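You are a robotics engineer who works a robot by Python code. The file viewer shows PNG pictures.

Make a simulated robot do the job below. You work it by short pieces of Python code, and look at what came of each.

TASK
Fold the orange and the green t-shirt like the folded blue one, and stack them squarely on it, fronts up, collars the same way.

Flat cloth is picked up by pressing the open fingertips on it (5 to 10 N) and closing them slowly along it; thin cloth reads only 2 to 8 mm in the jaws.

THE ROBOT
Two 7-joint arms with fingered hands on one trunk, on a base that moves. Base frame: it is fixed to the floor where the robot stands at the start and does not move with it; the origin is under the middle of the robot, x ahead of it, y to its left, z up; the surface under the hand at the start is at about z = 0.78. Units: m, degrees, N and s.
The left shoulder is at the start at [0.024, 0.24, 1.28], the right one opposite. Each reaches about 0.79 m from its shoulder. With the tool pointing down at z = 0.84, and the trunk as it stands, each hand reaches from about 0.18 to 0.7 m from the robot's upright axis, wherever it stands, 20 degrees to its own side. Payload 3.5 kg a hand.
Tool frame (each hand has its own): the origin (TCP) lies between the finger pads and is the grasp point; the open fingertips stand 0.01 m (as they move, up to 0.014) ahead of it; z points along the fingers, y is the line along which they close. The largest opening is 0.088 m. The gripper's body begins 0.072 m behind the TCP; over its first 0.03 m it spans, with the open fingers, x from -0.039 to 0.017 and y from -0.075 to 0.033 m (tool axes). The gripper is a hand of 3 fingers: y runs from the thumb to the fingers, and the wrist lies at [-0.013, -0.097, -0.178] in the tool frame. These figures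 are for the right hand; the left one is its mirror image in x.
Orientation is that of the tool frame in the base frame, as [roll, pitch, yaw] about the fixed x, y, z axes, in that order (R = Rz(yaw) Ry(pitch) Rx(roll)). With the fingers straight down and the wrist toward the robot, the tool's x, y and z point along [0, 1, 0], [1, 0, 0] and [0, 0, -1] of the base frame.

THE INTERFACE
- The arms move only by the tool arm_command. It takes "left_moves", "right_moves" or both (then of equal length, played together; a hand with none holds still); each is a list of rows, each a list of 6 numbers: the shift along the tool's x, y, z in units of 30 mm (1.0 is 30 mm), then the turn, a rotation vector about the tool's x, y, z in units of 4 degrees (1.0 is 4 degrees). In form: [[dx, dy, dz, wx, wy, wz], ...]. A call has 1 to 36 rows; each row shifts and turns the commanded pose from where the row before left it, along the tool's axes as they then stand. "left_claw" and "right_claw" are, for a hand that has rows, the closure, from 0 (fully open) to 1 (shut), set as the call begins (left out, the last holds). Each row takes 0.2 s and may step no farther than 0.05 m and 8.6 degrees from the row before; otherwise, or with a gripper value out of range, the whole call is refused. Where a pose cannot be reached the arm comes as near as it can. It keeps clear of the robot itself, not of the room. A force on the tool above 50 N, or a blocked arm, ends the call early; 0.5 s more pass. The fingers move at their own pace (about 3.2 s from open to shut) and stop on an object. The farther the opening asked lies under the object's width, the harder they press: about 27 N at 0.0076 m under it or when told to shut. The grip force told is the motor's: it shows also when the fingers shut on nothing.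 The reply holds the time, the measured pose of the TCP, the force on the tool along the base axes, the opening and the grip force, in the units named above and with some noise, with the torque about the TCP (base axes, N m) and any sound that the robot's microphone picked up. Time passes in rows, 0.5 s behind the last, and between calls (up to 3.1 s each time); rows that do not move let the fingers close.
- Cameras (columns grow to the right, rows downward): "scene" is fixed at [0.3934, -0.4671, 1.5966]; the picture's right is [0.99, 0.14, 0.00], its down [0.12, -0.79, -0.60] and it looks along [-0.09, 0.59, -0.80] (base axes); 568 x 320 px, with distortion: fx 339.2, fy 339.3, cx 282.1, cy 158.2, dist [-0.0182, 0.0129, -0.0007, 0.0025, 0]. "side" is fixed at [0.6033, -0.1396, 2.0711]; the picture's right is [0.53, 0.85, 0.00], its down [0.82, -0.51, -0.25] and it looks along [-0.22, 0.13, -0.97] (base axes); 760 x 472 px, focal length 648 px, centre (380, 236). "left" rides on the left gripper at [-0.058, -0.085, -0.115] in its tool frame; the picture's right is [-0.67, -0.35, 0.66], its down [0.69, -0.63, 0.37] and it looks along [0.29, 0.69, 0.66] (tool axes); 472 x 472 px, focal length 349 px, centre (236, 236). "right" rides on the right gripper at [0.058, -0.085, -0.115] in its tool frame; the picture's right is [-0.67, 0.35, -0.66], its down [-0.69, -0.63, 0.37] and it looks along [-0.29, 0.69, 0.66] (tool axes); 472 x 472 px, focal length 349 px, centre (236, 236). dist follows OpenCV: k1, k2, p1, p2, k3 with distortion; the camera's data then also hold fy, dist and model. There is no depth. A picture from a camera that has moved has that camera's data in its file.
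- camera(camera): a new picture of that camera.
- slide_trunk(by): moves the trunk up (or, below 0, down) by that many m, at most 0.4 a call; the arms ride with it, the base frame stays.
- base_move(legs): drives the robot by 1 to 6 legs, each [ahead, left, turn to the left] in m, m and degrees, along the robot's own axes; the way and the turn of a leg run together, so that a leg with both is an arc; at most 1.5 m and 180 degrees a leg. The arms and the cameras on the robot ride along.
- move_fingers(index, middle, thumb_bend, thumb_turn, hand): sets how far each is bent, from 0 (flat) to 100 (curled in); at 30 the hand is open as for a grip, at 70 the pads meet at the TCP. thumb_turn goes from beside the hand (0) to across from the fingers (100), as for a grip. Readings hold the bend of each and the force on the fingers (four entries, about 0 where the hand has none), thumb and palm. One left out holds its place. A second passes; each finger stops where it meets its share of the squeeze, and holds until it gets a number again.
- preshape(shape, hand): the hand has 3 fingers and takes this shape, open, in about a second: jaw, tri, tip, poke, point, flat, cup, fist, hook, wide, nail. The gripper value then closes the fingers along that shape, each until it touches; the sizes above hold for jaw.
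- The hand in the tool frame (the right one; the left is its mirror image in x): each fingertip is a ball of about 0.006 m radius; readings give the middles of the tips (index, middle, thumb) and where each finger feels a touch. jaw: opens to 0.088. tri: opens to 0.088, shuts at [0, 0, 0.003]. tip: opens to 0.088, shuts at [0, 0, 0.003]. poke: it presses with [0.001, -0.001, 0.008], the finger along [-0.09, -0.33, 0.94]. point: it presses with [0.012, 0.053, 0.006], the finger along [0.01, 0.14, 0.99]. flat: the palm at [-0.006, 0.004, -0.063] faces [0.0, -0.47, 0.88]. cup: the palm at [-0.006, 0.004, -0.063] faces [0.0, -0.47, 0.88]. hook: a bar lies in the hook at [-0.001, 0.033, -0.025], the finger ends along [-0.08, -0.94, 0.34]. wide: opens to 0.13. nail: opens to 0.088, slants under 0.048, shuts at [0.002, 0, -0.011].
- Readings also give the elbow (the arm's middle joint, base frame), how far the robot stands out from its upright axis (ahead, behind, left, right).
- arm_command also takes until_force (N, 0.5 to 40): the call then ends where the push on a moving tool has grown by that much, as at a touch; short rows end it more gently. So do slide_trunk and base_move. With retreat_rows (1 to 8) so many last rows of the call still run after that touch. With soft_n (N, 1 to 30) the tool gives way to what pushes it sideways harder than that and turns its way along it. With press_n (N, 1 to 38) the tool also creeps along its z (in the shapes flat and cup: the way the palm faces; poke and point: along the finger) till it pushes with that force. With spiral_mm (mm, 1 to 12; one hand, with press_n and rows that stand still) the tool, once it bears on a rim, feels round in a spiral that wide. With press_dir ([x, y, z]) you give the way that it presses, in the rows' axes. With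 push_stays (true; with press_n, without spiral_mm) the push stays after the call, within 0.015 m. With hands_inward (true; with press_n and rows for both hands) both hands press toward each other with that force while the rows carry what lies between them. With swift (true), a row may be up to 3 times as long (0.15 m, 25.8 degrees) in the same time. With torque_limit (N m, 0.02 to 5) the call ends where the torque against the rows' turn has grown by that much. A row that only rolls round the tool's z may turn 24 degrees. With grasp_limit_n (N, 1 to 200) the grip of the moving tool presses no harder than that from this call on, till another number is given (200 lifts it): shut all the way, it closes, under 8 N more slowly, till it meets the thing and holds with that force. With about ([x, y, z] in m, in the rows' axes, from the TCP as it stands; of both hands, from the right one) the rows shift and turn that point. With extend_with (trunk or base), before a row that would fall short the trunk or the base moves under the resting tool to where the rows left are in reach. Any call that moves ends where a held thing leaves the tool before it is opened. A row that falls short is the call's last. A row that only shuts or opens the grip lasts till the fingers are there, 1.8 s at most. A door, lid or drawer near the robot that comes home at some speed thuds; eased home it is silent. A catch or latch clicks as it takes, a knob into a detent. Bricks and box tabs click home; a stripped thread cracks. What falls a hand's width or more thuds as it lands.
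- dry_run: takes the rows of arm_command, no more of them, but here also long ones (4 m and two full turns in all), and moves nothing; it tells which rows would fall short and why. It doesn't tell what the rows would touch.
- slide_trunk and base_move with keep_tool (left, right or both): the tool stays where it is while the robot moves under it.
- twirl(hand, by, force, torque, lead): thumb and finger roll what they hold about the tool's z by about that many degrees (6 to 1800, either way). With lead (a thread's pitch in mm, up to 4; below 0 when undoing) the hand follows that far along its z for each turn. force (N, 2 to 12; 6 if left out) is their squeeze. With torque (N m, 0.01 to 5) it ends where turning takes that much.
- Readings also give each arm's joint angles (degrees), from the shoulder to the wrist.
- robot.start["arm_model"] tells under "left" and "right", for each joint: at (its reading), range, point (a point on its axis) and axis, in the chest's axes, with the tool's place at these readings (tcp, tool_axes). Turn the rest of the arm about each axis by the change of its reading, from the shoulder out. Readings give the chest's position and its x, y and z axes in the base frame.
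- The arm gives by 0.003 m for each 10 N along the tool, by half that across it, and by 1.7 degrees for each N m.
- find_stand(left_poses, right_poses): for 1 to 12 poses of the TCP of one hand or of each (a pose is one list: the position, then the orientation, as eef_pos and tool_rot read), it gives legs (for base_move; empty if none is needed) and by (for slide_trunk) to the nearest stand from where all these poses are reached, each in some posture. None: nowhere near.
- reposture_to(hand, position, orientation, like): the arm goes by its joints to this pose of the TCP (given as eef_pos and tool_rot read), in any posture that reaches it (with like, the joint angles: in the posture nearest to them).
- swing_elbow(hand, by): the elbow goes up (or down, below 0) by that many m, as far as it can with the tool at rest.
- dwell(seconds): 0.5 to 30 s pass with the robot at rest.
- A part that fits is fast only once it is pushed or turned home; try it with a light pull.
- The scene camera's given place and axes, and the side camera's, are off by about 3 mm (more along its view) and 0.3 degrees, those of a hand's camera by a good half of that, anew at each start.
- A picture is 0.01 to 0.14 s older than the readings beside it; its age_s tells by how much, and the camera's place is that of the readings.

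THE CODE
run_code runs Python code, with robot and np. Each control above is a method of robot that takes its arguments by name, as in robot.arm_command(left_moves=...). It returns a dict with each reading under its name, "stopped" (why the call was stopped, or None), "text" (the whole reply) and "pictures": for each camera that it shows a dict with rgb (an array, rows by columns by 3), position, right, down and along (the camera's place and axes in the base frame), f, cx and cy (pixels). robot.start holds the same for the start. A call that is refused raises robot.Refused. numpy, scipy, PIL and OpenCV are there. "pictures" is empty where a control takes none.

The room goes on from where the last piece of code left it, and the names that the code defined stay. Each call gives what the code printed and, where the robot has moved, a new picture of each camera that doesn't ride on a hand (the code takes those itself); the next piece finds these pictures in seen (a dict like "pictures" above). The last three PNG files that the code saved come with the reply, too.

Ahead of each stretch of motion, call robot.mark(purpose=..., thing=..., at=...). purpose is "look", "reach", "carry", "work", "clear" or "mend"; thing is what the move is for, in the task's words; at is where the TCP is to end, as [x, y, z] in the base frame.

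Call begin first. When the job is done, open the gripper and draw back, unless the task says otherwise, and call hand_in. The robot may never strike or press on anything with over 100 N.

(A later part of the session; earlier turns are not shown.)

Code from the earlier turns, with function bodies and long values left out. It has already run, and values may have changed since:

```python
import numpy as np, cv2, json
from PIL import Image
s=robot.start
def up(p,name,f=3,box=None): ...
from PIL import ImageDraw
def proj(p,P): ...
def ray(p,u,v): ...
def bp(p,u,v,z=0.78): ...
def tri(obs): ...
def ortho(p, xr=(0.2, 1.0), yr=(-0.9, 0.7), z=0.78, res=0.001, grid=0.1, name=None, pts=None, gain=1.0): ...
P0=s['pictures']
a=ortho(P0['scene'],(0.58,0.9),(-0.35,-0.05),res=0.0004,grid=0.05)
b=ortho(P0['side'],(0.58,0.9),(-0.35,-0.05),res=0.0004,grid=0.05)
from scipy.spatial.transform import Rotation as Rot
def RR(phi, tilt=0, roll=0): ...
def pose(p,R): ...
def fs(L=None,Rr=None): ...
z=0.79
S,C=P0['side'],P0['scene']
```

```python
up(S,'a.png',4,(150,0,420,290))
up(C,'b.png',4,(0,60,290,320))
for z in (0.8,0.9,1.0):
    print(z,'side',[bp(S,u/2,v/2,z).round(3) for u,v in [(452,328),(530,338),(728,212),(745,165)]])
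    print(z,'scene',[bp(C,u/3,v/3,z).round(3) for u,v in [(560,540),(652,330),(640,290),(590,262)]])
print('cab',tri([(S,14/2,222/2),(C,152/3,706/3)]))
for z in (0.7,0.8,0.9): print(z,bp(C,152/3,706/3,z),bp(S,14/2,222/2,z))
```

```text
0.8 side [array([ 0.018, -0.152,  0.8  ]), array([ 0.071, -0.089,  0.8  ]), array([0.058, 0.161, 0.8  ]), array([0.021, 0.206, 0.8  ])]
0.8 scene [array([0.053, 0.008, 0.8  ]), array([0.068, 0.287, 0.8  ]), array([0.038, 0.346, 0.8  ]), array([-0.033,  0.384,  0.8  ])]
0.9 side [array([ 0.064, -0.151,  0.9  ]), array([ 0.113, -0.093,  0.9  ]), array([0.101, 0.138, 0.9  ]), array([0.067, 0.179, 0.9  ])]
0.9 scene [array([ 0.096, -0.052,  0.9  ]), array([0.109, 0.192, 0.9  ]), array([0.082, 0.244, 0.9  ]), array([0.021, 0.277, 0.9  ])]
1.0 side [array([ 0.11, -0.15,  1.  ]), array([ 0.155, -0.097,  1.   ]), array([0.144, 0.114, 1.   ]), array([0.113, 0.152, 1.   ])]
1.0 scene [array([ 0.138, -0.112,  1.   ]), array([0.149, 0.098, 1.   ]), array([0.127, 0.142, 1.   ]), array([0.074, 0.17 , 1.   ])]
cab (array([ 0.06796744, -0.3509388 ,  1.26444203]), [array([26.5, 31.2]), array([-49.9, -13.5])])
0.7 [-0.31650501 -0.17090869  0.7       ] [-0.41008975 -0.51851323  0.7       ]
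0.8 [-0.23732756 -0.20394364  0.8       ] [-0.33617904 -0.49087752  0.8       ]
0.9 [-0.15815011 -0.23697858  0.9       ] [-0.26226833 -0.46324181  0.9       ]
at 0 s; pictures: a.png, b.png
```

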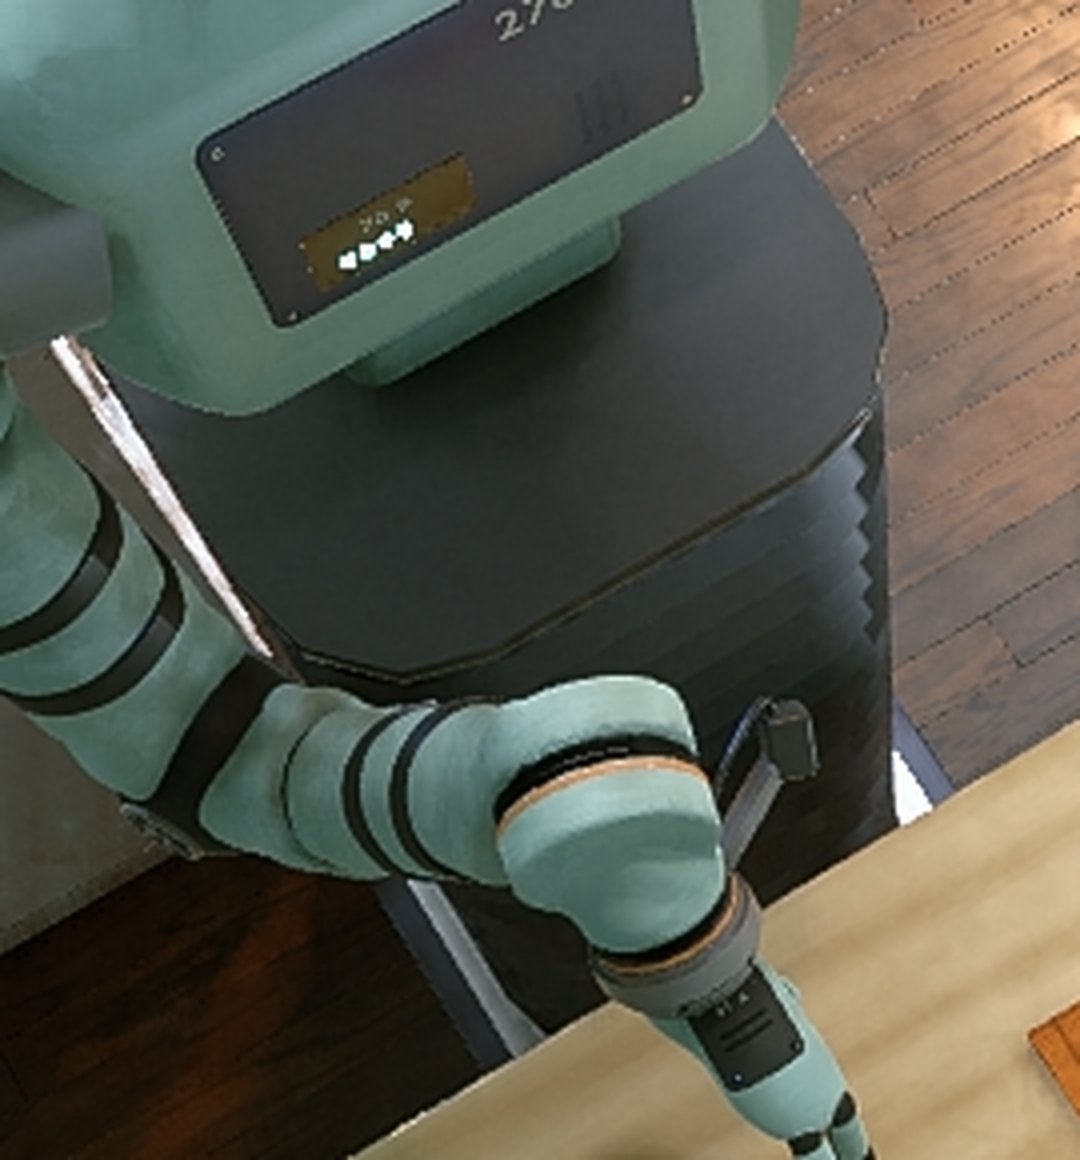

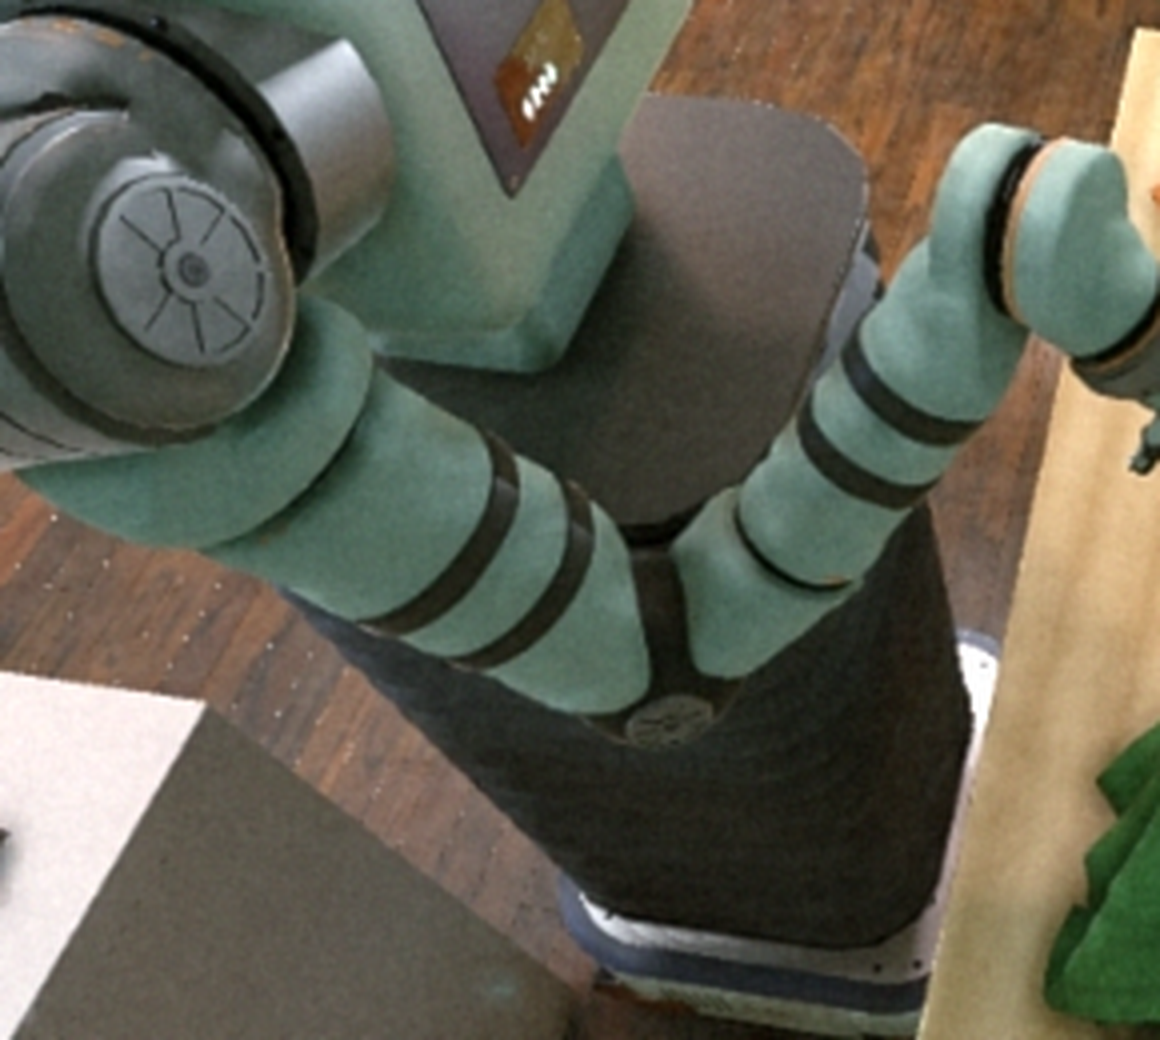

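```python
from scipy.optimize import least_squares
AM=s['arm_model']
def fk(hand,q,allp=False):
    m=AM[hand]; R=np.eye(3); t=np.zeros(3); pts=[]
    for i in range(7):
        a=np.array(m['axis'][i]); a/=np.linalg.norm(a); p=np.array(m['point'][i])
        pts.append(R@p+t)
        Ri=Rot.from_rotvec(a*np.radians(q[i]-m['at'][i])).as_matrix()
        t=t+R@(p-Ri@p); R=R@Ri
    P=R@np.array(m['tcp'])+t; A=R@np.array(m['tool_axes']).T
    return (P,A,pts) if allp else (P,A)
def ik(hand,p,R,chest,cax=None,q0=None,margin=3):
    cax=np.array(s['chest axes']).T if cax is None else cax
    pc=cax.T@(np.array(p)-chest); Rc=cax.T@R.as_matrix()
    m=AM[hand]; rg=np.array(m['range']); q0=np.array(m['at'] if q0 is None else q0,float)
    q0=np.clip(q0,rg[:,0]+margin+.1,rg[:,1]-margin-.1)
    def f(q):
        P,A=fk(hand,q); return np.r_[(P-pc)*1000,Rot.from_matrix(A@Rc.T).as_rotvec()*200,(q-q0)*0.005]
    r=least_squares(f,q0,bounds=(rg[:,0]+margin,rg[:,1]-margin),max_nfev=60)
    P,A,pts=fk(hand,r.x,True)
    return r.x,np.linalg.norm(r.fun[:3]),np.linalg.norm(r.fun[3:6])/200*57.3,cax@pts[3]+chest
P,A,pts=fk('left',AM['left']['at'],True)
print(np.linalg.norm(pts[3]-pts[1]),np.linalg.norm(pts[5]-pts[3]),A.T@(pts[5]-P),A.T@(pts[6]-P))
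print(np.array(s['chest axes']).T@P+s['chest position'], s['left_eef_pos'])
def chk(hand,lst,base,tr):
    ch=np.array([base[0]-0.018,base[1],1.279+tr]); q=None
    for p,R in lst:
        q,e,a,el=ik(hand,p,R,ch,q0=q); print(hand,np.round(p,3),'err %.1f mm %.1f deg'%(e,a),q.round(0),el.round(2))
z=0.79
for base,tr in [((0.06,0.2),-0.2)]:
    chk('left',[((0.31,0.345,z),RR(-60)),((0.45,0.345,z+.1),RR(-60)),((0.6,0.345,z),RR(-60)),((0.757,0.345,z),RR(-90,0,-25)),((0.757,0.345,z),RR(-90,0,25)),((0.757,0.345,z),RR(-30)),((0.757,0.345,z),RR(0)),((0.47,0.345,z),RR(0))],base,tr)
    chk('right',[((0.395,0.095,z),RR(90)),((0.51,0.095,z),RR(90)),((0.672,0.095,z),RR(90)),((0.672,0.095,z),RR(60)),((0.555,0.095,z),RR(90))],base,tr)
print(RR(-90,0,25).as_matrix().round(2))
```

```text
0.30256174576439765 0.28733623161724664 [ 0.01264347 -0.09684567 -0.17783037] [ 0.01260281 -0.06371508 -0.13384292]
[0.37995068 0.2947816  1.08512384] [0.3814, 0.2959, 1.0831]
left [0.31  0.345 0.79 ] err 16.2 mm 3.8 deg [  -4.   -2.   -0.  141.  100. -154.   24.] [0.08 0.43 0.78]
left [0.45  0.345 0.89 ] err 0.0 mm 0.0 deg [  29.   17.   -1.  125.  114. -149.   45.] [0.26 0.51 0.84]
left [0.6   0.345 0.79 ] err 0.0 mm 0.0 deg [  39.   13.   -1.   81.   79. -109.   -7.] [0.3  0.48 0.86]
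left [0.757 0.345 0.79 ] err 83.6 mm 24.1 deg [ 76.  15.   8.  11.  76. -98. -51.] [0.4  0.44 1.04]
left [0.757 0.345 0.79 ] err 10.8 mm 2.7 deg [ 73.  14.   6.  11.  72. -72. -91.] [0.39 0.44 1.02]
left [0.757 0.345 0.79 ] err 2.1 mm 0.5 deg [ 75.  12.  -5.  11.  55. -58. -18.] [0.4  0.42 1.03]
left [0.757 0.345 0.79 ] err 6.3 mm 1.4 deg [ 80.   7. -12.   5.  34. -52.  26.] [0.39 0.39 1.04]
left [0.47  0.345 0.79 ] err 146.3 mm 42.5 deg [  80.   -2.   -9.    5.   42. -104.   52.] [0.38 0.34 1.03]
right [0.395 0.095 0.79 ] err 0.0 mm 0.0 deg [  17.   12.  -11.  120.  109. -140.    8.] [ 0.19 -0.09  0.8 ]
right [0.51  0.095 0.79 ] err 0.0 mm 0.0 deg [  33.    8.   -3.   92.  101. -136.   -8.] [ 0.27 -0.06  0.84]
right [0.672 0.095 0.79 ] err 4.6 mm 1.3 deg [ 76.  10.   7.  11.  75. -97. -61.] [ 0.4  -0.02  1.03]
right [0.672 0.095 0.79 ] err 20.1 mm 5.6 deg [ 78.  10.   0.   5.  72. -79. -44.] [ 0.4  -0.01  1.04]
right [0.555 0.095 0.79 ] err 51.2 mm 14.9 deg [  76.   10.    1.    5.   90. -113.  -55.] [ 0.4  -0.01  1.03]
[[ 0.91  0.    0.42]
 [ 0.   -1.   -0.  ]
 [ 0.42  0.   -0.91]]
at 0 s; pictures: none, as the robot has not moved
```

```python
def ik(hand,p,R,chest,cax=None,q0=None,margin=3,w=0.02):
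    cax=np.array(s['chest axes']).T if cax is None else cax
    pc=cax.T@(np.array(p)-chest); Rc=cax.T@R.as_matrix()
    m=AM[hand]; rg=np.array(m['range']); q0=np.array([25,25,0,100,70,-110,30] if q0 is None else q0,float)
    q0=np.clip(q0,rg[:,0]+margin+.1,rg[:,1]-margin-.1)
    def f(q):
        P,A=fk(hand,q); return np.r_[(P-pc)*1000,Rot.from_matrix(A@Rc.T).as_rotvec()*200,(q-q0)*w]
    r=least_squares(f,q0,bounds=(rg[:,0]+margin,rg[:,1]-margin),max_nfev=150,x_scale=30)
    P,A,pts=fk(hand,r.x,True)
    return r.x,np.linalg.norm(r.fun[:3]),np.linalg.norm(r.fun[3:6])/200*57.3,cax@pts[3]+chest
def chk(hand,lst,base,tr):
    ch=np.array([base[0]-0.018,base[1],1.279+tr])
    for p,R in lst:
        q,e,a,el=ik(hand,p,R,ch); print(hand,np.round(p,3),'err %.1f mm %.1f deg'%(e,a),q.round(0),el.round(2))
z=0.79
for base,tr in [((0.0,0.2),-0.08),((0.07,0.2),-0.12),((0.07,0.17),-0.17)]:
    print(base,tr)
    chk('left',[((0.325,0.335,z),RR(-60)),((0.45,0.345,z+.1),RR(-60)),((0.585,0.335,z),RR(-60)),((0.74,0.335,z),RR(-90,0,20)),((0.74,0.335,z),RR(-75,0,20)),((0.74,0.335,z),RR(-60,0,15)),((0.74,0.335,z),RR(-45)),((0.48,0.335,z),RR(-60))],base,tr)
    chk('right',[((0.395,0.095,z),RR(90)),((0.51,0.095,z),RR(90)),((0.672,0.095,z),RR(90,0,-15)),((0.672,0.095,z),RR(60)),((0.555,0.095,z),RR(90))],base,tr)
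```

```text
(0.0, 0.2) -0.08
left [0.325 0.335 0.79 ] err 0.0 mm 0.0 deg [ -2.  21. -18. 117.  67. -90.  -8.] [0.03 0.54 0.91]
left [0.45  0.345 0.89 ] err 0.0 mm 0.0 deg [  24.   19.   -9.  104.   82. -109.    3.] [0.17 0.52 0.94]
left [0.585 0.335 0.79 ] err 0.0 mm 0.0 deg [ 46.  11.  -5.  45.  69. -78. -37.] [0.26 0.46 1.01]
left [0.74  0.335 0.79 ] err 70.9 mm 13.7 deg [  66.   13.  -49.   11.  118.  -47. -101.] [0.32 0.43 1.09]
left [0.74  0.335 0.79 ] err 61.2 mm 10.5 deg [ 66.  12. -50.  11. 113. -38. -89.] [0.32 0.42 1.09]
left [0.74  0.335 0.79 ] err 58.5 mm 9.6 deg [ 66.  11. -49.  11. 102. -34. -68.] [0.32 0.42 1.09]
left [0.74  0.335 0.79 ] err 65.7 mm 12.0 deg [ 67.  13. -54.  11. 106. -35. -46.] [0.32 0.42 1.09]
left [0.48  0.335 0.79 ] err 0.0 mm 0.0 deg [ 23.  14. -11.  84.  70. -89. -19.] [0.17 0.49 0.94]
right [0.395 0.095 0.79 ] err 0.0 mm 0.0 deg [  18.   12.  -14.   92.   86. -110.  -30.] [ 0.14 -0.09  0.92]
right [0.51  0.095 0.79 ] err 0.0 mm 0.0 deg [  40.    8.   -5.   57.   81. -103.  -47.] [ 0.24 -0.05  0.98]
right [0.672 0.095 0.79 ] err 35.7 mm 7.9 deg [ 66.  11. -45.  11. 114. -57. -92.] [ 0.32 -0.02  1.09]
right [0.672 0.095 0.79 ] err 33.6 mm 7.4 deg [ 67.  10. -46.  11. 108. -50. -57.] [ 0.32 -0.01  1.09]
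right [0.555 0.095 0.79 ] err 0.1 mm 0.0 deg [ 55.   7.  -0.  29.  77. -93. -62.] [ 0.29 -0.03  1.04]
(0.07, 0.2) -0.12
left [0.325 0.335 0.79 ] err 0.0 mm 0.0 deg [-11.  26. -20. 135.  66. -95.   2.] [0.05 0.56 0.89]
left [0.45  0.345 0.89 ] err 0.0 mm 0.0 deg [  18.   27.  -11.  123.   91. -115.   20.] [0.21 0.56 0.91]
left [0.585 0.335 0.79 ] err 0.0 mm 0.0 deg [ 31.  14.  -8.  80.  73. -94. -16.] [0.27 0.49 0.92]
left [0.74  0.335 0.79 ] err 16.7 mm 3.9 deg [ 67.  12. -13.  11.  88. -66. -93.] [0.39 0.43 1.07]
left [0.74  0.335 0.79 ] err 4.3 mm 0.9 deg [ 67.  10.  -2.  11.  71. -58. -81.] [0.39 0.42 1.06]
left [0.74  0.335 0.79 ] err 0.8 mm 0.2 deg [ 67.   9.  -7.  13.  65. -54. -60.] [0.39 0.42 1.06]
left [0.74  0.335 0.79 ] err 10.2 mm 2.3 deg [ 68.  11. -15.  11.  74. -55. -40.] [0.39 0.42 1.07]
left [0.48  0.335 0.79 ] err 0.0 mm 0.0 deg [ 14.  18. -13. 107.  74. -99.  -4.] [0.18 0.52 0.88]
right [0.395 0.095 0.79 ] err 0.0 mm 0.0 deg [  10.   19.  -19.  114.   91. -114.  -16.] [ 0.16 -0.13  0.88]
right [0.51  0.095 0.79 ] err 0.0 mm 0.0 deg [  27.   11.  -10.   87.   90. -116.  -26.] [ 0.25 -0.08  0.9 ]
right [0.672 0.095 0.79 ] err 0.0 mm 0.0 deg [ 53.   9.  -3.  41.  75. -86. -67.] [ 0.36 -0.04  0.99]
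right [0.672 0.095 0.79 ] err 0.0 mm 0.0 deg [ 52.   9.  -6.  44.  68. -80. -31.] [ 0.35 -0.04  0.99]
right [0.555 0.095 0.79 ] err 0.0 mm 0.0 deg [  35.    9.   -7.   73.   87. -113.  -33.] [ 0.29 -0.06  0.93]
(0.07, 0.17) -0.17
left [0.325 0.335 0.79 ] err 2.7 mm 0.6 deg [ -11.    6.   -1.  141.   86. -130.    6.] [0.05 0.44 0.81]
left [0.45  0.345 0.89 ] err 0.0 mm 0.0 deg [  23.   36.   -8.  126.  103. -116.   26.] [0.23 0.57 0.89]
left [0.585 0.335 0.79 ] err 0.0 mm 0.0 deg [  32.   17.   -4.   86.   80. -105.   -9.] [0.28 0.48 0.88]
left [0.74  0.335 0.79 ] err 7.6 mm 2.0 deg [ 71.  15.  -1.  11.  80. -77. -89.] [0.4  0.42 1.04]
left [0.74  0.335 0.79 ] err 0.1 mm 0.0 deg [ 61.  15.  -2.  31.  71. -74. -66.] [0.38 0.43 0.99]
left [0.74  0.335 0.79 ] err 0.0 mm 0.0 deg [ 59.  15.  -7.  37.  65. -70. -44.] [0.38 0.43 0.98]
left [0.74  0.335 0.79 ] err 0.8 mm 0.2 deg [ 71.  14.  -3.  13.  67. -66. -37.] [0.4  0.41 1.04]
left [0.48  0.335 0.79 ] err 0.0 mm 0.0 deg [  16.   22.   -8.  112.   84. -109.    3.] [0.2  0.51 0.84]
right [0.395 0.095 0.79 ] err 0.0 mm 0.0 deg [  17.   20.  -23.  119.   95. -117.   -2.] [ 0.2  -0.16  0.84]
right [0.51  0.095 0.79 ] err 0.0 mm 0.0 deg [  32.   11.  -13.   92.   94. -120.  -14.] [ 0.27 -0.1   0.87]
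right [0.672 0.095 0.79 ] err 0.0 mm 0.0 deg [ 54.   8.  -5.  50.  76. -92. -55.] [ 0.36 -0.06  0.95]
right [0.672 0.095 0.79 ] err 0.0 mm 0.0 deg [ 53.   8.  -8.  52.  69. -87. -20.] [ 0.36 -0.07  0.95]
right [0.555 0.095 0.79 ] err 0.0 mm 0.0 deg [  39.    8.   -9.   78.   91. -119.  -22.] [ 0.3  -0.09  0.89]
at 0 s; pictures: none, as the robot has not moved
```

```python
for z in (0.15,0.2,0.25,0.3,0.35):
    print(z,[bp(C,u/4,v/4+60,z).round(3) for u,v in [(987,664),(1000,645),(960,630),(878,967),(917,964),(612,915),(565,900),(900,1010)]])
    print('   side',[bp(S,150+u/4,v/4,z).round(3) for u,v in [(945,800),(900,710),(480,1065),(385,890)]])
up(C,'a.png',10,(190,200,270,320))
up(P0['left'],'b.png',4,(60,330,300,472))
```

```text
0.15 [array([0.131, 0.191, 0.15 ]), array([0.141, 0.216, 0.15 ]), array([0.091, 0.229, 0.15 ]), array([ 0.09 , -0.154,  0.15 ]), array([ 0.129, -0.145,  0.15 ]), array([-0.197, -0.146,  0.15 ]), array([-0.252, -0.138,  0.15 ]), array([ 0.122, -0.191,  0.15 ])]
   side [array([0.088, 0.206, 0.15 ]), array([0.006, 0.216, 0.15 ]), array([ 0.079, -0.204,  0.15 ]), array([-0.079, -0.198,  0.15 ])]
0.2 [array([0.14 , 0.168, 0.2  ]), array([0.15 , 0.193, 0.2  ]), array([0.101, 0.205, 0.2  ]), array([ 0.1  , -0.165,  0.2  ]), array([ 0.138, -0.156,  0.2  ]), array([-0.177, -0.157,  0.2  ]), array([-0.229, -0.15 ,  0.2  ]), array([ 0.131, -0.2  ,  0.2  ])]
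   side [array([0.101, 0.197, 0.2  ]), array([0.022, 0.206, 0.2  ]), array([ 0.093, -0.203,  0.2  ]), array([-0.062, -0.197,  0.2  ])]
0.25 [array([0.149, 0.145, 0.25 ]), array([0.159, 0.169, 0.25 ]), array([0.112, 0.181, 0.25 ]), array([ 0.111, -0.176,  0.25 ]), array([ 0.147, -0.168,  0.25 ]), array([-0.156, -0.168,  0.25 ]), array([-0.207, -0.161,  0.25 ]), array([ 0.141, -0.21 ,  0.25 ])]
   side [array([0.115, 0.188, 0.25 ]), array([0.038, 0.197, 0.25 ]), array([ 0.106, -0.201,  0.25 ]), array([-0.044, -0.195,  0.25 ])]
0.3 [array([0.158, 0.122, 0.3  ]), array([0.167, 0.146, 0.3  ]), array([0.122, 0.156, 0.3  ]), array([ 0.121, -0.187,  0.3  ]), array([ 0.156, -0.179,  0.3  ]), array([-0.136, -0.179,  0.3  ]), array([-0.185, -0.173,  0.3  ]), array([ 0.15 , -0.219,  0.3  ])]
   side [array([0.128, 0.179, 0.3  ]), array([0.053, 0.188, 0.3  ]), array([ 0.12 , -0.199,  0.3  ]), array([-0.026, -0.194,  0.3  ])]
0.35 [array([0.167, 0.1  , 0.35 ]), array([0.176, 0.122, 0.35 ]), array([0.132, 0.132, 0.35 ]), array([ 0.132, -0.197,  0.35 ]), array([ 0.165, -0.19 ,  0.35 ]), array([-0.115, -0.19 ,  0.35 ]), array([-0.162, -0.184,  0.35 ]), array([ 0.159, -0.229,  0.35 ])]
   side [array([0.142, 0.17 , 0.35 ]), array([0.069, 0.179, 0.35 ]), array([ 0.134, -0.197,  0.35 ]), array([-0.008, -0.192,  0.35 ])]
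at 0 s; pictures: a.png, b.png
```

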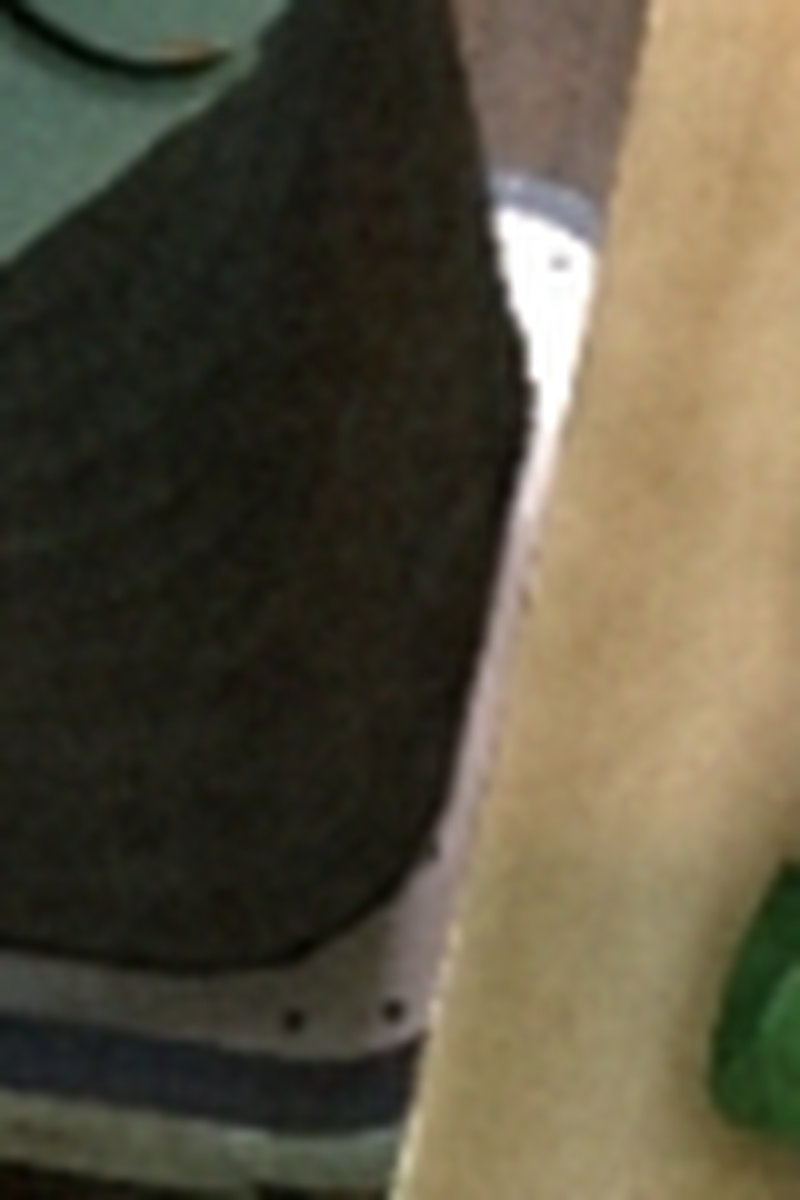

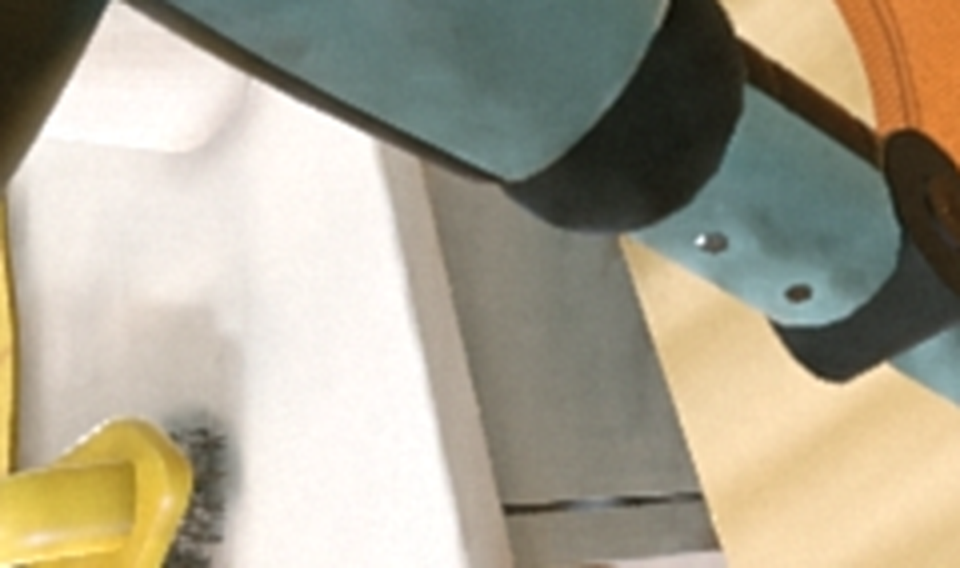

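```python
from scipy.interpolate import PchipInterpolator, CubicSpline
from scipy.spatial.transform import Slerp
ST={'r':s}
def upd(r,show=True):
    ST['r']=r
    if show: rep(r)
    return r
def rep(r=None):
    r=r or ST['r']
    print('t',r['t'],'stopped',r['stopped'],'base',r.get('robot x, y, heading'),'chest',r.get('chest position'))
    for h in ('left','right'):
        print(' ',h,r[h+'_eef_pos'],r[h+'_tool_rot'],'F',r[h+'_contact_force'],'w',r[h+'_gripper_width'],'gf',r[h+'_finger_force'],'elb',r[h+'_elbow'],'q',np.round(r[h+'_joint angles']).astype(int).tolist())
def cur(h):
    r=ST['r']; return np.array(r[h+'_eef_pos'],float),Rot.from_euler('xyz',r[h+'_tool_rot'],degrees=True)
def to_rows(start,poses):
    p,R=start; rows=[]
    for q,Q in poses:
        rows.append([float(a) for a in np.r_[R.inv().apply(np.array(q)-p)/0.03,(R.inv()*Q).as_rotvec(degrees=True)/4]]); p,R=np.array(q,float),Q
    return rows
def curve(start,vias):
    P=[start[0]]+[np.array(v[0],float) for v in vias]; Rs=[start[1]]
    for v in vias: Rs.append(v[1] if v[1] is not None else Rs[-1])
    d=[max(np.linalg.norm(P[i+1]-P[i])/0.04,(Rs[i].inv()*Rs[i+1]).magnitude()*57.3/7,1e-3) for i in range(len(P)-1)]
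    return P,Rs,np.array(d)
def sample(P,Rs,d,n,ease=0.5):
    t=np.r_[0,np.cumsum(d)]; t/=t[-1]
    u=np.arange(1,n+1)/n; u=np.clip((1-ease)*u+ease*(3*u**2-2*u**3),0,1)
    pp=PchipInterpolator(t,np.array(P))(u); rr=Slerp(t,Rot.concatenate(Rs))(u)
    return [(pp[i],rr[i]) for i in range(n)]
def mkrows(L=None,R=None,speed=1.0,n=None,ease=0.5,hold=0):
    cs={h:curve(cur(h),v) for h,v in (('left',L),('right',R)) if v}
    ds=[c[2] for c in cs.values()]
    if len(ds)==2 and len(ds[0])==len(ds[1]):
        dd=np.maximum(ds[0],ds[1]); cs={h:(c[0],c[1],dd) for h,c in cs.items()}
    n=n or max(2,int(np.ceil(max(c[2].sum() for c in cs.values())*1.1/speed)))
    while True:
        out={h+'_moves':to_rows(cur(h),sample(*c,n,ease)) for h,c in cs.items()}
        a=np.vstack(list(out.values()))
        if np.linalg.norm(a[:,:3],axis=1).max()*0.03<0.0495 and np.linalg.norm(a[:,3:],axis=1).max()*4<8.5: break
        n+=1
    for k in out: out[k]+= [[0.]*6]*hold
    return out
def dry(L=None,R=None,**k):
    r=robot.dry_run(**mkrows(L,R,**k)); print('DRY',r['text']); return r
def go(L=None,R=None,speed=1.0,n=None,ease=0.5,hold=0,lc=None,rc=None,show=True,**kw):
    rows=mkrows(L,R,speed,n,ease,hold)
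    if lc is not None: kw['left_claw']=lc
    if rc is not None: kw['right_claw']=rc
    return upd(robot.arm_command(**rows,**kw),show)
def cam(c): return robot.camera(camera=c)['pictures'][c]
robot.mark(purpose='reach',thing='orange t-shirt',at=[0.395,0.094,0.83])
upd(robot.base_move(legs=[[0.05,0.19,0]]))
```

```text
t 2.2 stopped None base [0.0528, 0.1884, -0.0] chest [0.0312, 0.19, 1.2794]
  left [0.433, 0.4832, 1.0829] [-179.8, 0.4, 90.0] F [-2.2, -1.1, -0.9] w 0.0876 gf 0.1 elb [0.16, 0.661, 1.108] q [14, 53, -1, 137, 86, -121, 81]
  right [0.4488, 0.1158, 1.0125] [-179.8, 0.1, 90.0] F [-0.5, -0.7, 0.8] w 0.0876 gf 0.1 elb [0.176, -0.018, 0.997] q [18, -3, -25, 124, 35, -134, 73]
at 2 s; pictures: scene, side
```

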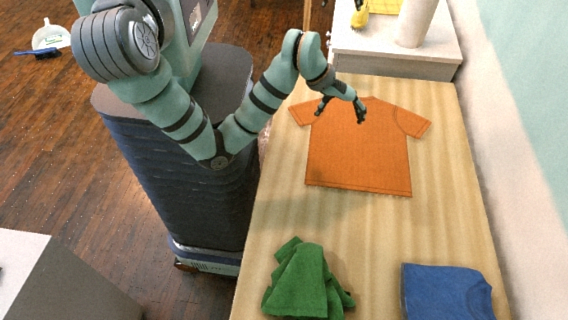

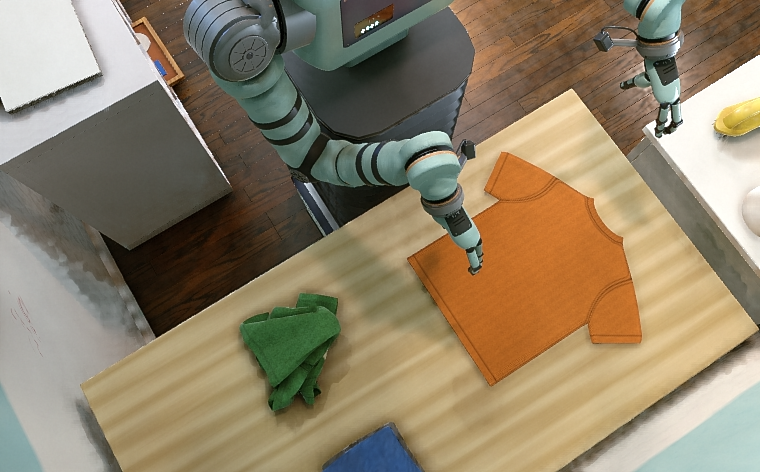

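```python
upd(robot.slide_trunk(by=-0.11))
gL=np.array([0.324,0.337,0.82]); gR=np.array([0.396,0.095,0.82])
dry([(gL,RR(-68))],[(gR,RR(90))])
dry([(gL,RR(-68)),((0.45,0.337,0.88),RR(-90)),((0.58,0.337,0.8),RR(-110))],[(gR,RR(90)),((0.45,0.095,0.84),RR(90)),((0.51,0.095,0.8),RR(90))])
```

```text
t 4.0 stopped None base [0.0528, 0.1882, -0.0] chest [0.0584, 0.188, 1.1671]
  left [0.4317, 0.4821, 0.9747] [-180.0, 0.1, 90.0] F [-0.3, -0.5, -0.1] w 0.0876 gf 0.0 elb [0.161, 0.724, 1.173] q [20, 92, -15, 144, 78, -82, 90]
  right [0.4484, 0.1146, 0.9037] [-179.9, 0.1, 90.0] F [-1.1, 0.6, -0.5] w 0.0876 gf 0.1 elb [0.238, -0.085, 0.895] q [29, 12, -34, 130, 57, -148, 102]
DRY left hand would fall short: row 3, 5 (row 3: joint 4 at its end (1 is at the shoulder); short by 0.008 m and 2.0 degrees; another posture of the arm reaches the last pose; with extend_with the robot looks for a place from which the rows are in reach)
left fingertips at the last pose, as now bent (base frame): [[0.337, 0.288, 0.819], [0.351, 0.293, 0.818], [0.305, 0.382, 0.82]]
right fingertips at the last pose, as now bent (base frame): [[0.39, 0.144, 0.818], [0.404, 0.145, 0.817], [0.395, 0.045, 0.819]]
DRY left hand would fall short: row 2, 3, 4, 5, 6 (row 2: joint 4 at its end (1 is at the shoulder); short by 0.024 m and 3.0 degrees; another posture of the arm reaches the last pose; with extend_with the robot looks for a place from which the rows are in reach)
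left fingertips at the last pose, as now bent (base frame): [[0.558, 0.291, 0.799], [0.571, 0.285, 0.798], [0.597, 0.383, 0.799]]
right fingertips at the last pose, as now bent (base frame): [[0.504, 0.143, 0.798], [0.518, 0.144, 0.797], [0.509, 0.044, 0.799]]
at 4 s; pictures: scene, side
```

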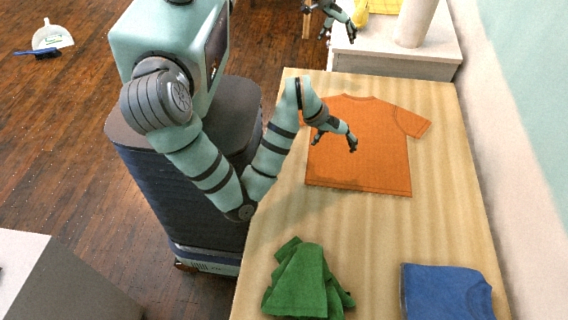

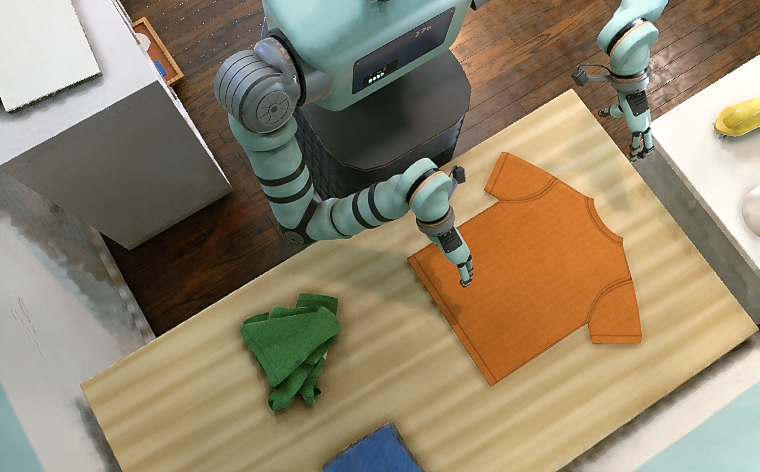

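```python
print(ST['r']['chest axes'],ST['r']['trunk travel left (down, up)'],ST['r']['stands out'])
Lv=[((0.405,0.40,0.875),RR(-38)),(gL,RR(-68))]; Rv=[((0.42,0.105,0.86),RR(48)),(gR,RR(90))]
r=dry(Lv,Rv)
if 'short' not in r['text']:
    go(Lv,Rv,lc=0.53,rc=0.53)
    hl,hr=cam('left'),cam('right')
    Image.fromarray(np.hstack([hl['rgb'],hr['rgb']])).resize((1888,944),Image.LANCZOS).save('hands.png')
    print(ST['r']['left_fingertips'],ST['r']['right_fingertips'])
```

```text
[[0.9927, -0.0018, -0.1204], [0.0017, 1.0, -0.0011], [0.1204, 0.0009, 0.9927]] [-0.244, 0.21] [0.46, 0.24, 0.6, 0.34]
DRY every row is in reach
left fingertips at the last pose, as now bent (base frame): [[0.337, 0.288, 0.819], [0.351, 0.293, 0.818], [0.305, 0.382, 0.82]]
right fingertips at the last pose, as now bent (base frame): [[0.39, 0.143, 0.818], [0.404, 0.144, 0.817], [0.395, 0.044, 0.819]]
t 8.1 stopped None base [0.0528, 0.1882, -0.0] chest [0.0584, 0.187, 1.1681]
  left [0.3239, 0.3362, 0.8204] [180.0, 0.1, 22.2] F [0.6, 0.0, -1.2] w 0.0411 gf 0.1 elb [0.172, 0.688, 1.028] q [18, 66, -47, 140, 64, -60, 17]
  right [0.3956, 0.0946, 0.8204] [179.8, 0.0, 179.8] F [-3.6, 3.8, 2.0] w 0.0421 gf 0.1 elb [0.242, -0.237, 0.968] q [30, 45, -42, 119, 92, -81, -10]
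[[-0.0049, 0.0267, 0.0036], [0.0088, 0.0264, 0.0029], [0.0, -0.0272, 0.0032]] [[0.0048, 0.0268, 0.0027], [-0.0087, 0.0268, 0.003], [0.0007, -0.0272, 0.0034]]
at 8 s; pictures: scene, side, hands.png
```

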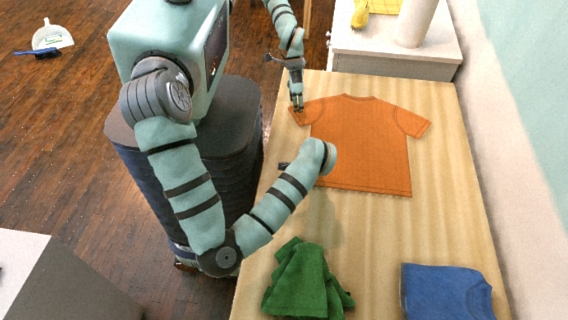

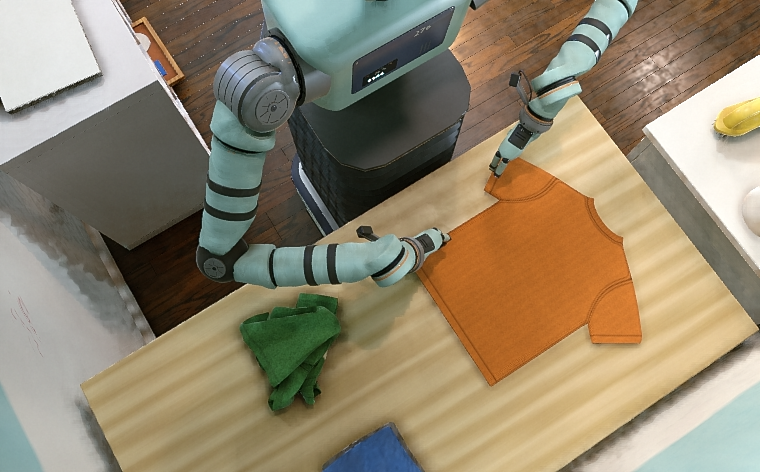

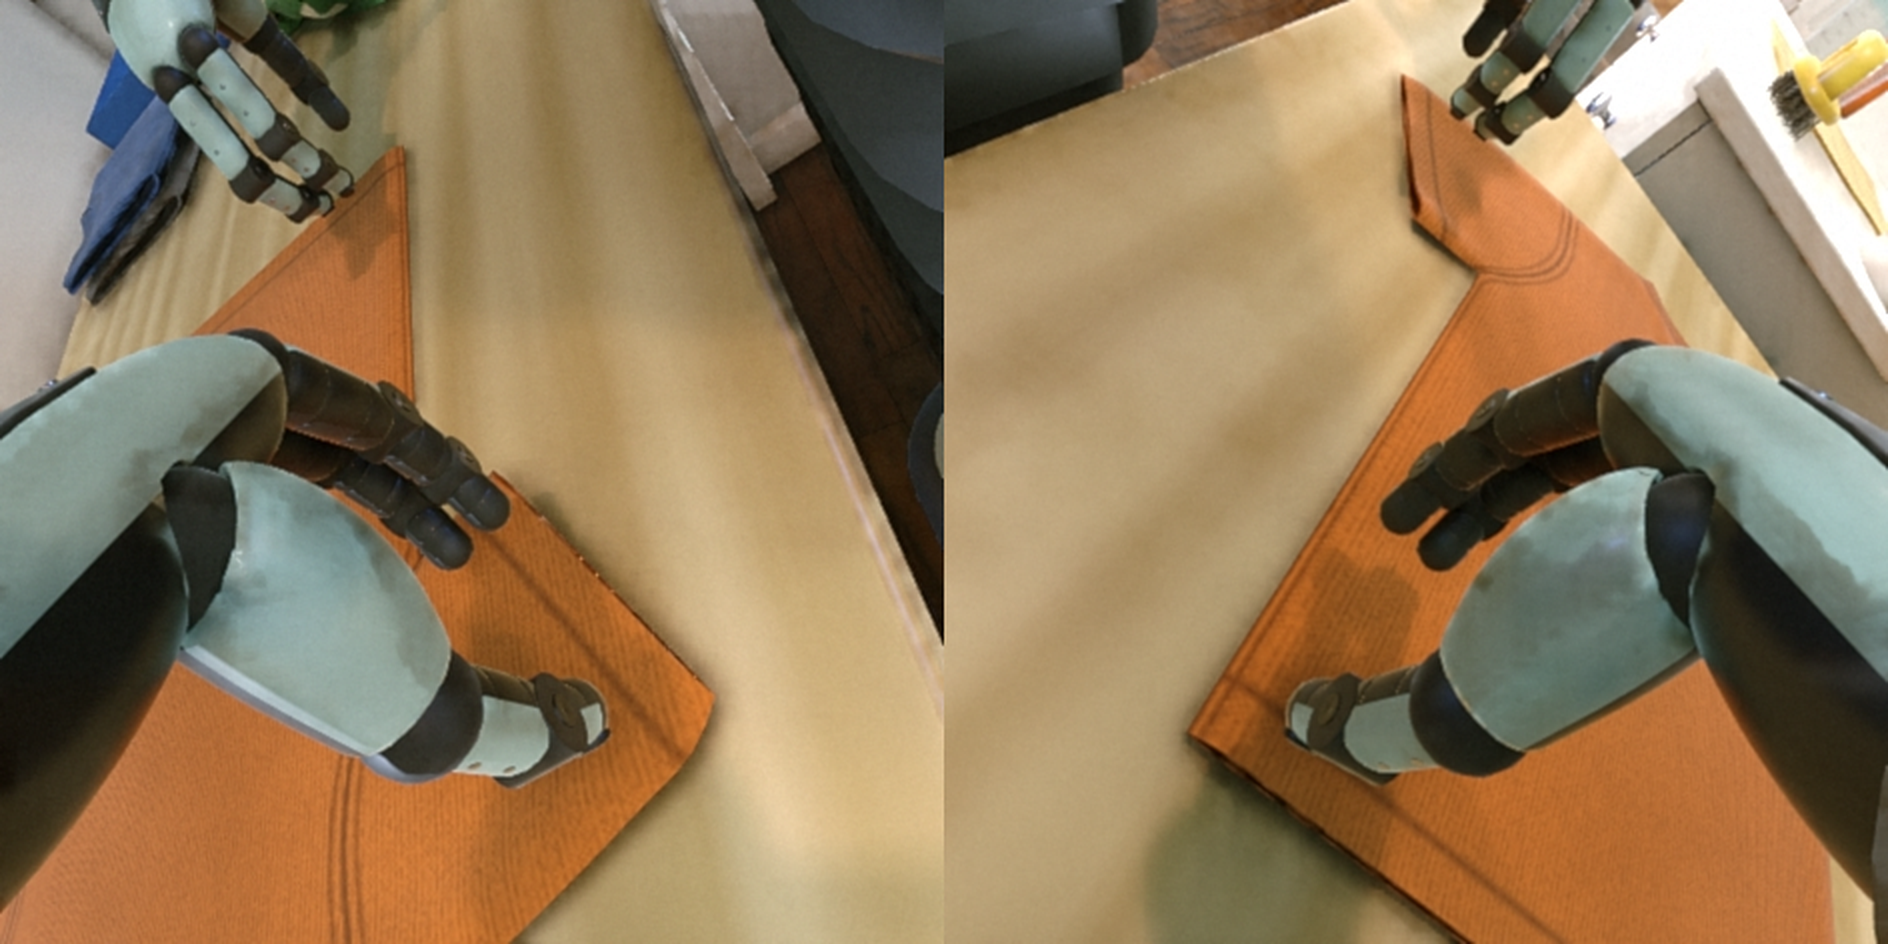

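```python
def tips(h):
    p,R=cur(h); return p+R.apply(np.array(ST['r'][h+'_fingertips']))
def hcat(ims,name):
    H=max(i.height for i in ims); O=Image.new('RGB',(sum(i.width for i in ims),H)); x=0
    for i in ims: O.paste(i,(x,0)); x+=i.width
    O.save(name)
pts=np.vstack([tips('left'),tips('right')])
hcat([ortho(hl,(0.26,0.46),(0.22,0.42),z=0.784,res=0.0003,grid=0.02,pts=pts),ortho(hr,(0.32,0.52),(0.0,0.2),z=0.784,res=0.0003,grid=0.02,pts=pts)],'a.png')
up(hl,'b.png',6,(10,0,150,170))
print('hem near',tri([(hl,402/2,146/2),(hr,(1190-944)/2,733/2)]))
print('cuff top',tri([(hl,714/2,695/2),(hr,(1403-944)/2,74/2)]))
print('cuff low',tri([(hl,496/2,472/2),(hr,(1414-944)/2,216/2)]))
```

```text
hem near (array([0.38573018, 0.06124739, 0.78507648]), [array([-0.,  0.]), array([-0.1,  0. ])])
cuff top (array([0.29832294, 0.35651716, 0.78265149]), [array([-1.7,  0.7]), array([-0.8, -0.4])])
cuff low (array([0.34759389, 0.27573137, 0.78478013]), [array([ 0.8, -0.3]), array([0.6, 0.2])])
at 8 s; pictures: a.png, b.png
```

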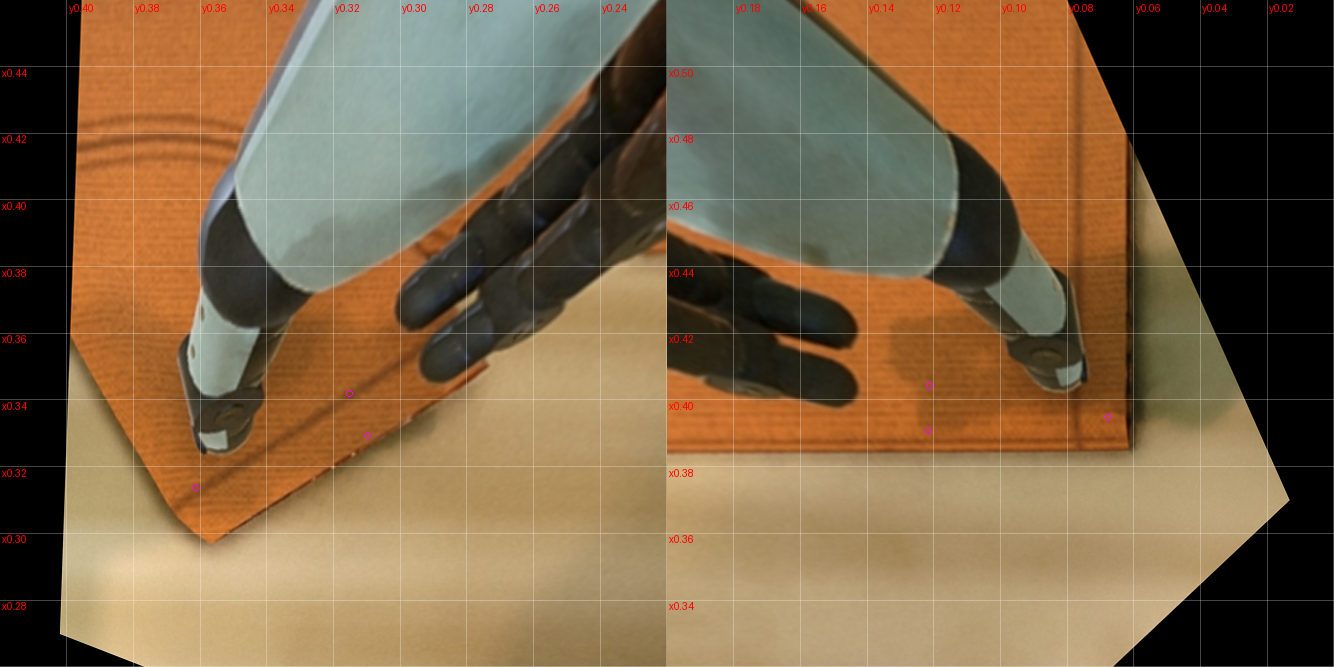

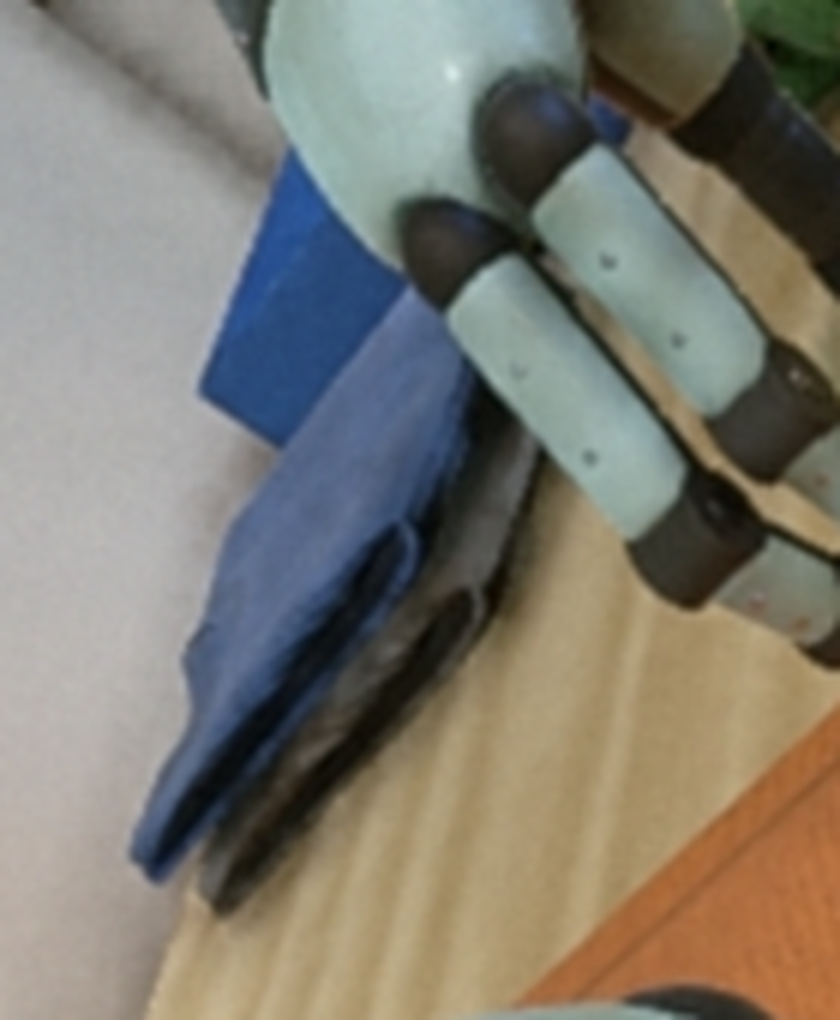

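```python
gL=np.array([0.3275,0.338,0.796]); gR=np.array([0.398,0.098,0.796])
go([(gL,RR(-68))],[(gR,RR(90))],n=3)
Z=[[0.]*6]
r=upd(robot.arm_command(left_moves=Z*4,right_moves=Z*4,press_n=6))
print(r['text'])
```

```text
t 9.2 stopped None base [0.0528, 0.1882, -0.0] chest [0.0584, 0.187, 1.168]
  left [0.3274, 0.3372, 0.7966] [-180.0, 0.1, 21.7] F [0.1, 0.4, -2.1] w 0.0411 gf 0.0 elb [0.169, 0.683, 1.018] q [17, 64, -48, 136, 62, -57, 12]
  right [0.3973, 0.0985, 0.7953] [-179.8, -0.1, -179.7] F [-3.0, 4.1, 1.5] w 0.0421 gf 0.0 elb [0.238, -0.228, 0.957] q [29, 42, -43, 115, 89, -79, -13]
t 10.3 stopped None base [0.0528, 0.1882, -0.0] chest [0.0578, 0.1869, 1.1681]
  left [0.3273, 0.3371, 0.7911] [179.9, 0.0, 21.7] F [-0.2, 2.0, 6.5] w 0.0413 gf 0.0 elb [0.167, 0.682, 1.015] q [16, 63, -49, 135, 62, -56, 11]
  right [0.3968, 0.0981, 0.793] [-179.7, -0.1, -179.7] F [-3.6, 4.3, 1.6] w 0.0421 gf 0.1 elb [0.237, -0.227, 0.956] q [29, 42, -43, 115, 89, -79, -14]
t: 10.3
left_eef_pos: [0.3273, 0.3371, 0.7911]
left_tool_rot: [179.9, 0.0, 21.7]
left_contact_force: [-0.2, 2.0, 6.5]
left_mean force: [-0.08, 1.18, 2.58]
left_moment: [-0.51, -0.2, 0.2]
left_gripper_width: 0.0413
left_finger_force: 0.0
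left_shape: jaw
left_bend: [52.0, 52.0, 51.0, 100.0]
left_finger forces: [0.0, 0.0, 0.0, 0.0, 0.1, 0.0]
left_fingertips: [[-0.005, 0.0259, 0.0025], [0.0088, 0.0264, 0.0029], [-0.0001, -0.0283, 0.0032]]
left_joint angles: [16.4, 63.3, -48.7, 134.9, 61.5, -56.0, 11.4]
left_elbow: [0.167, 0.682, 1.015]
right_eef_pos: [0.3968, 0.0981, 0.793]
right_tool_rot: [-179.7, -0.1, -179.7]
right_contact_force: [-3.6, 4.3, 1.6]
right_mean force: [-2.32, 3.66, 2.92]
right_moment: [-0.72, -0.58, 0.17]
right_gripper_width: 0.0421
right_finger_force: 0.1
right_shape: jaw
right_bend: [51.0, 51.0, 51.0, 100.0]
right_finger forces: [0.0, 0.0, 0.0, 0.0, 0.1, 0.1]
right_fingertips: [[0.0048, 0.0268, 0.0027], [-0.0087, 0.0268, 0.003], [0.0007, -0.0272, 0.0034]]
right_joint angles: [29.1, 42.2, -43.2, 115.1, 89.1, -78.8, -13.7]
right_elbow: [0.237, -0.227, 0.956]
left joints allow a turn about the tool's z of: [250.0, -110.0]
right joints allow a turn about the tool's z of: [120.0, -240.0]
trunk travel left (down, up): [-0.244, 0.21]
robot x, y, heading: [0.0528, 0.1882, -0.0]
stands out: [0.42, 0.24, 0.56, 0.49]
chest position: [0.0578, 0.1869, 1.1681]
chest axes: [[0.9929, -0.0017, -0.119], [0.0017, 1.0, -0.0001], [0.119, -0.0001, 0.9929]]
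at 10 s; pictures: scene, side
```

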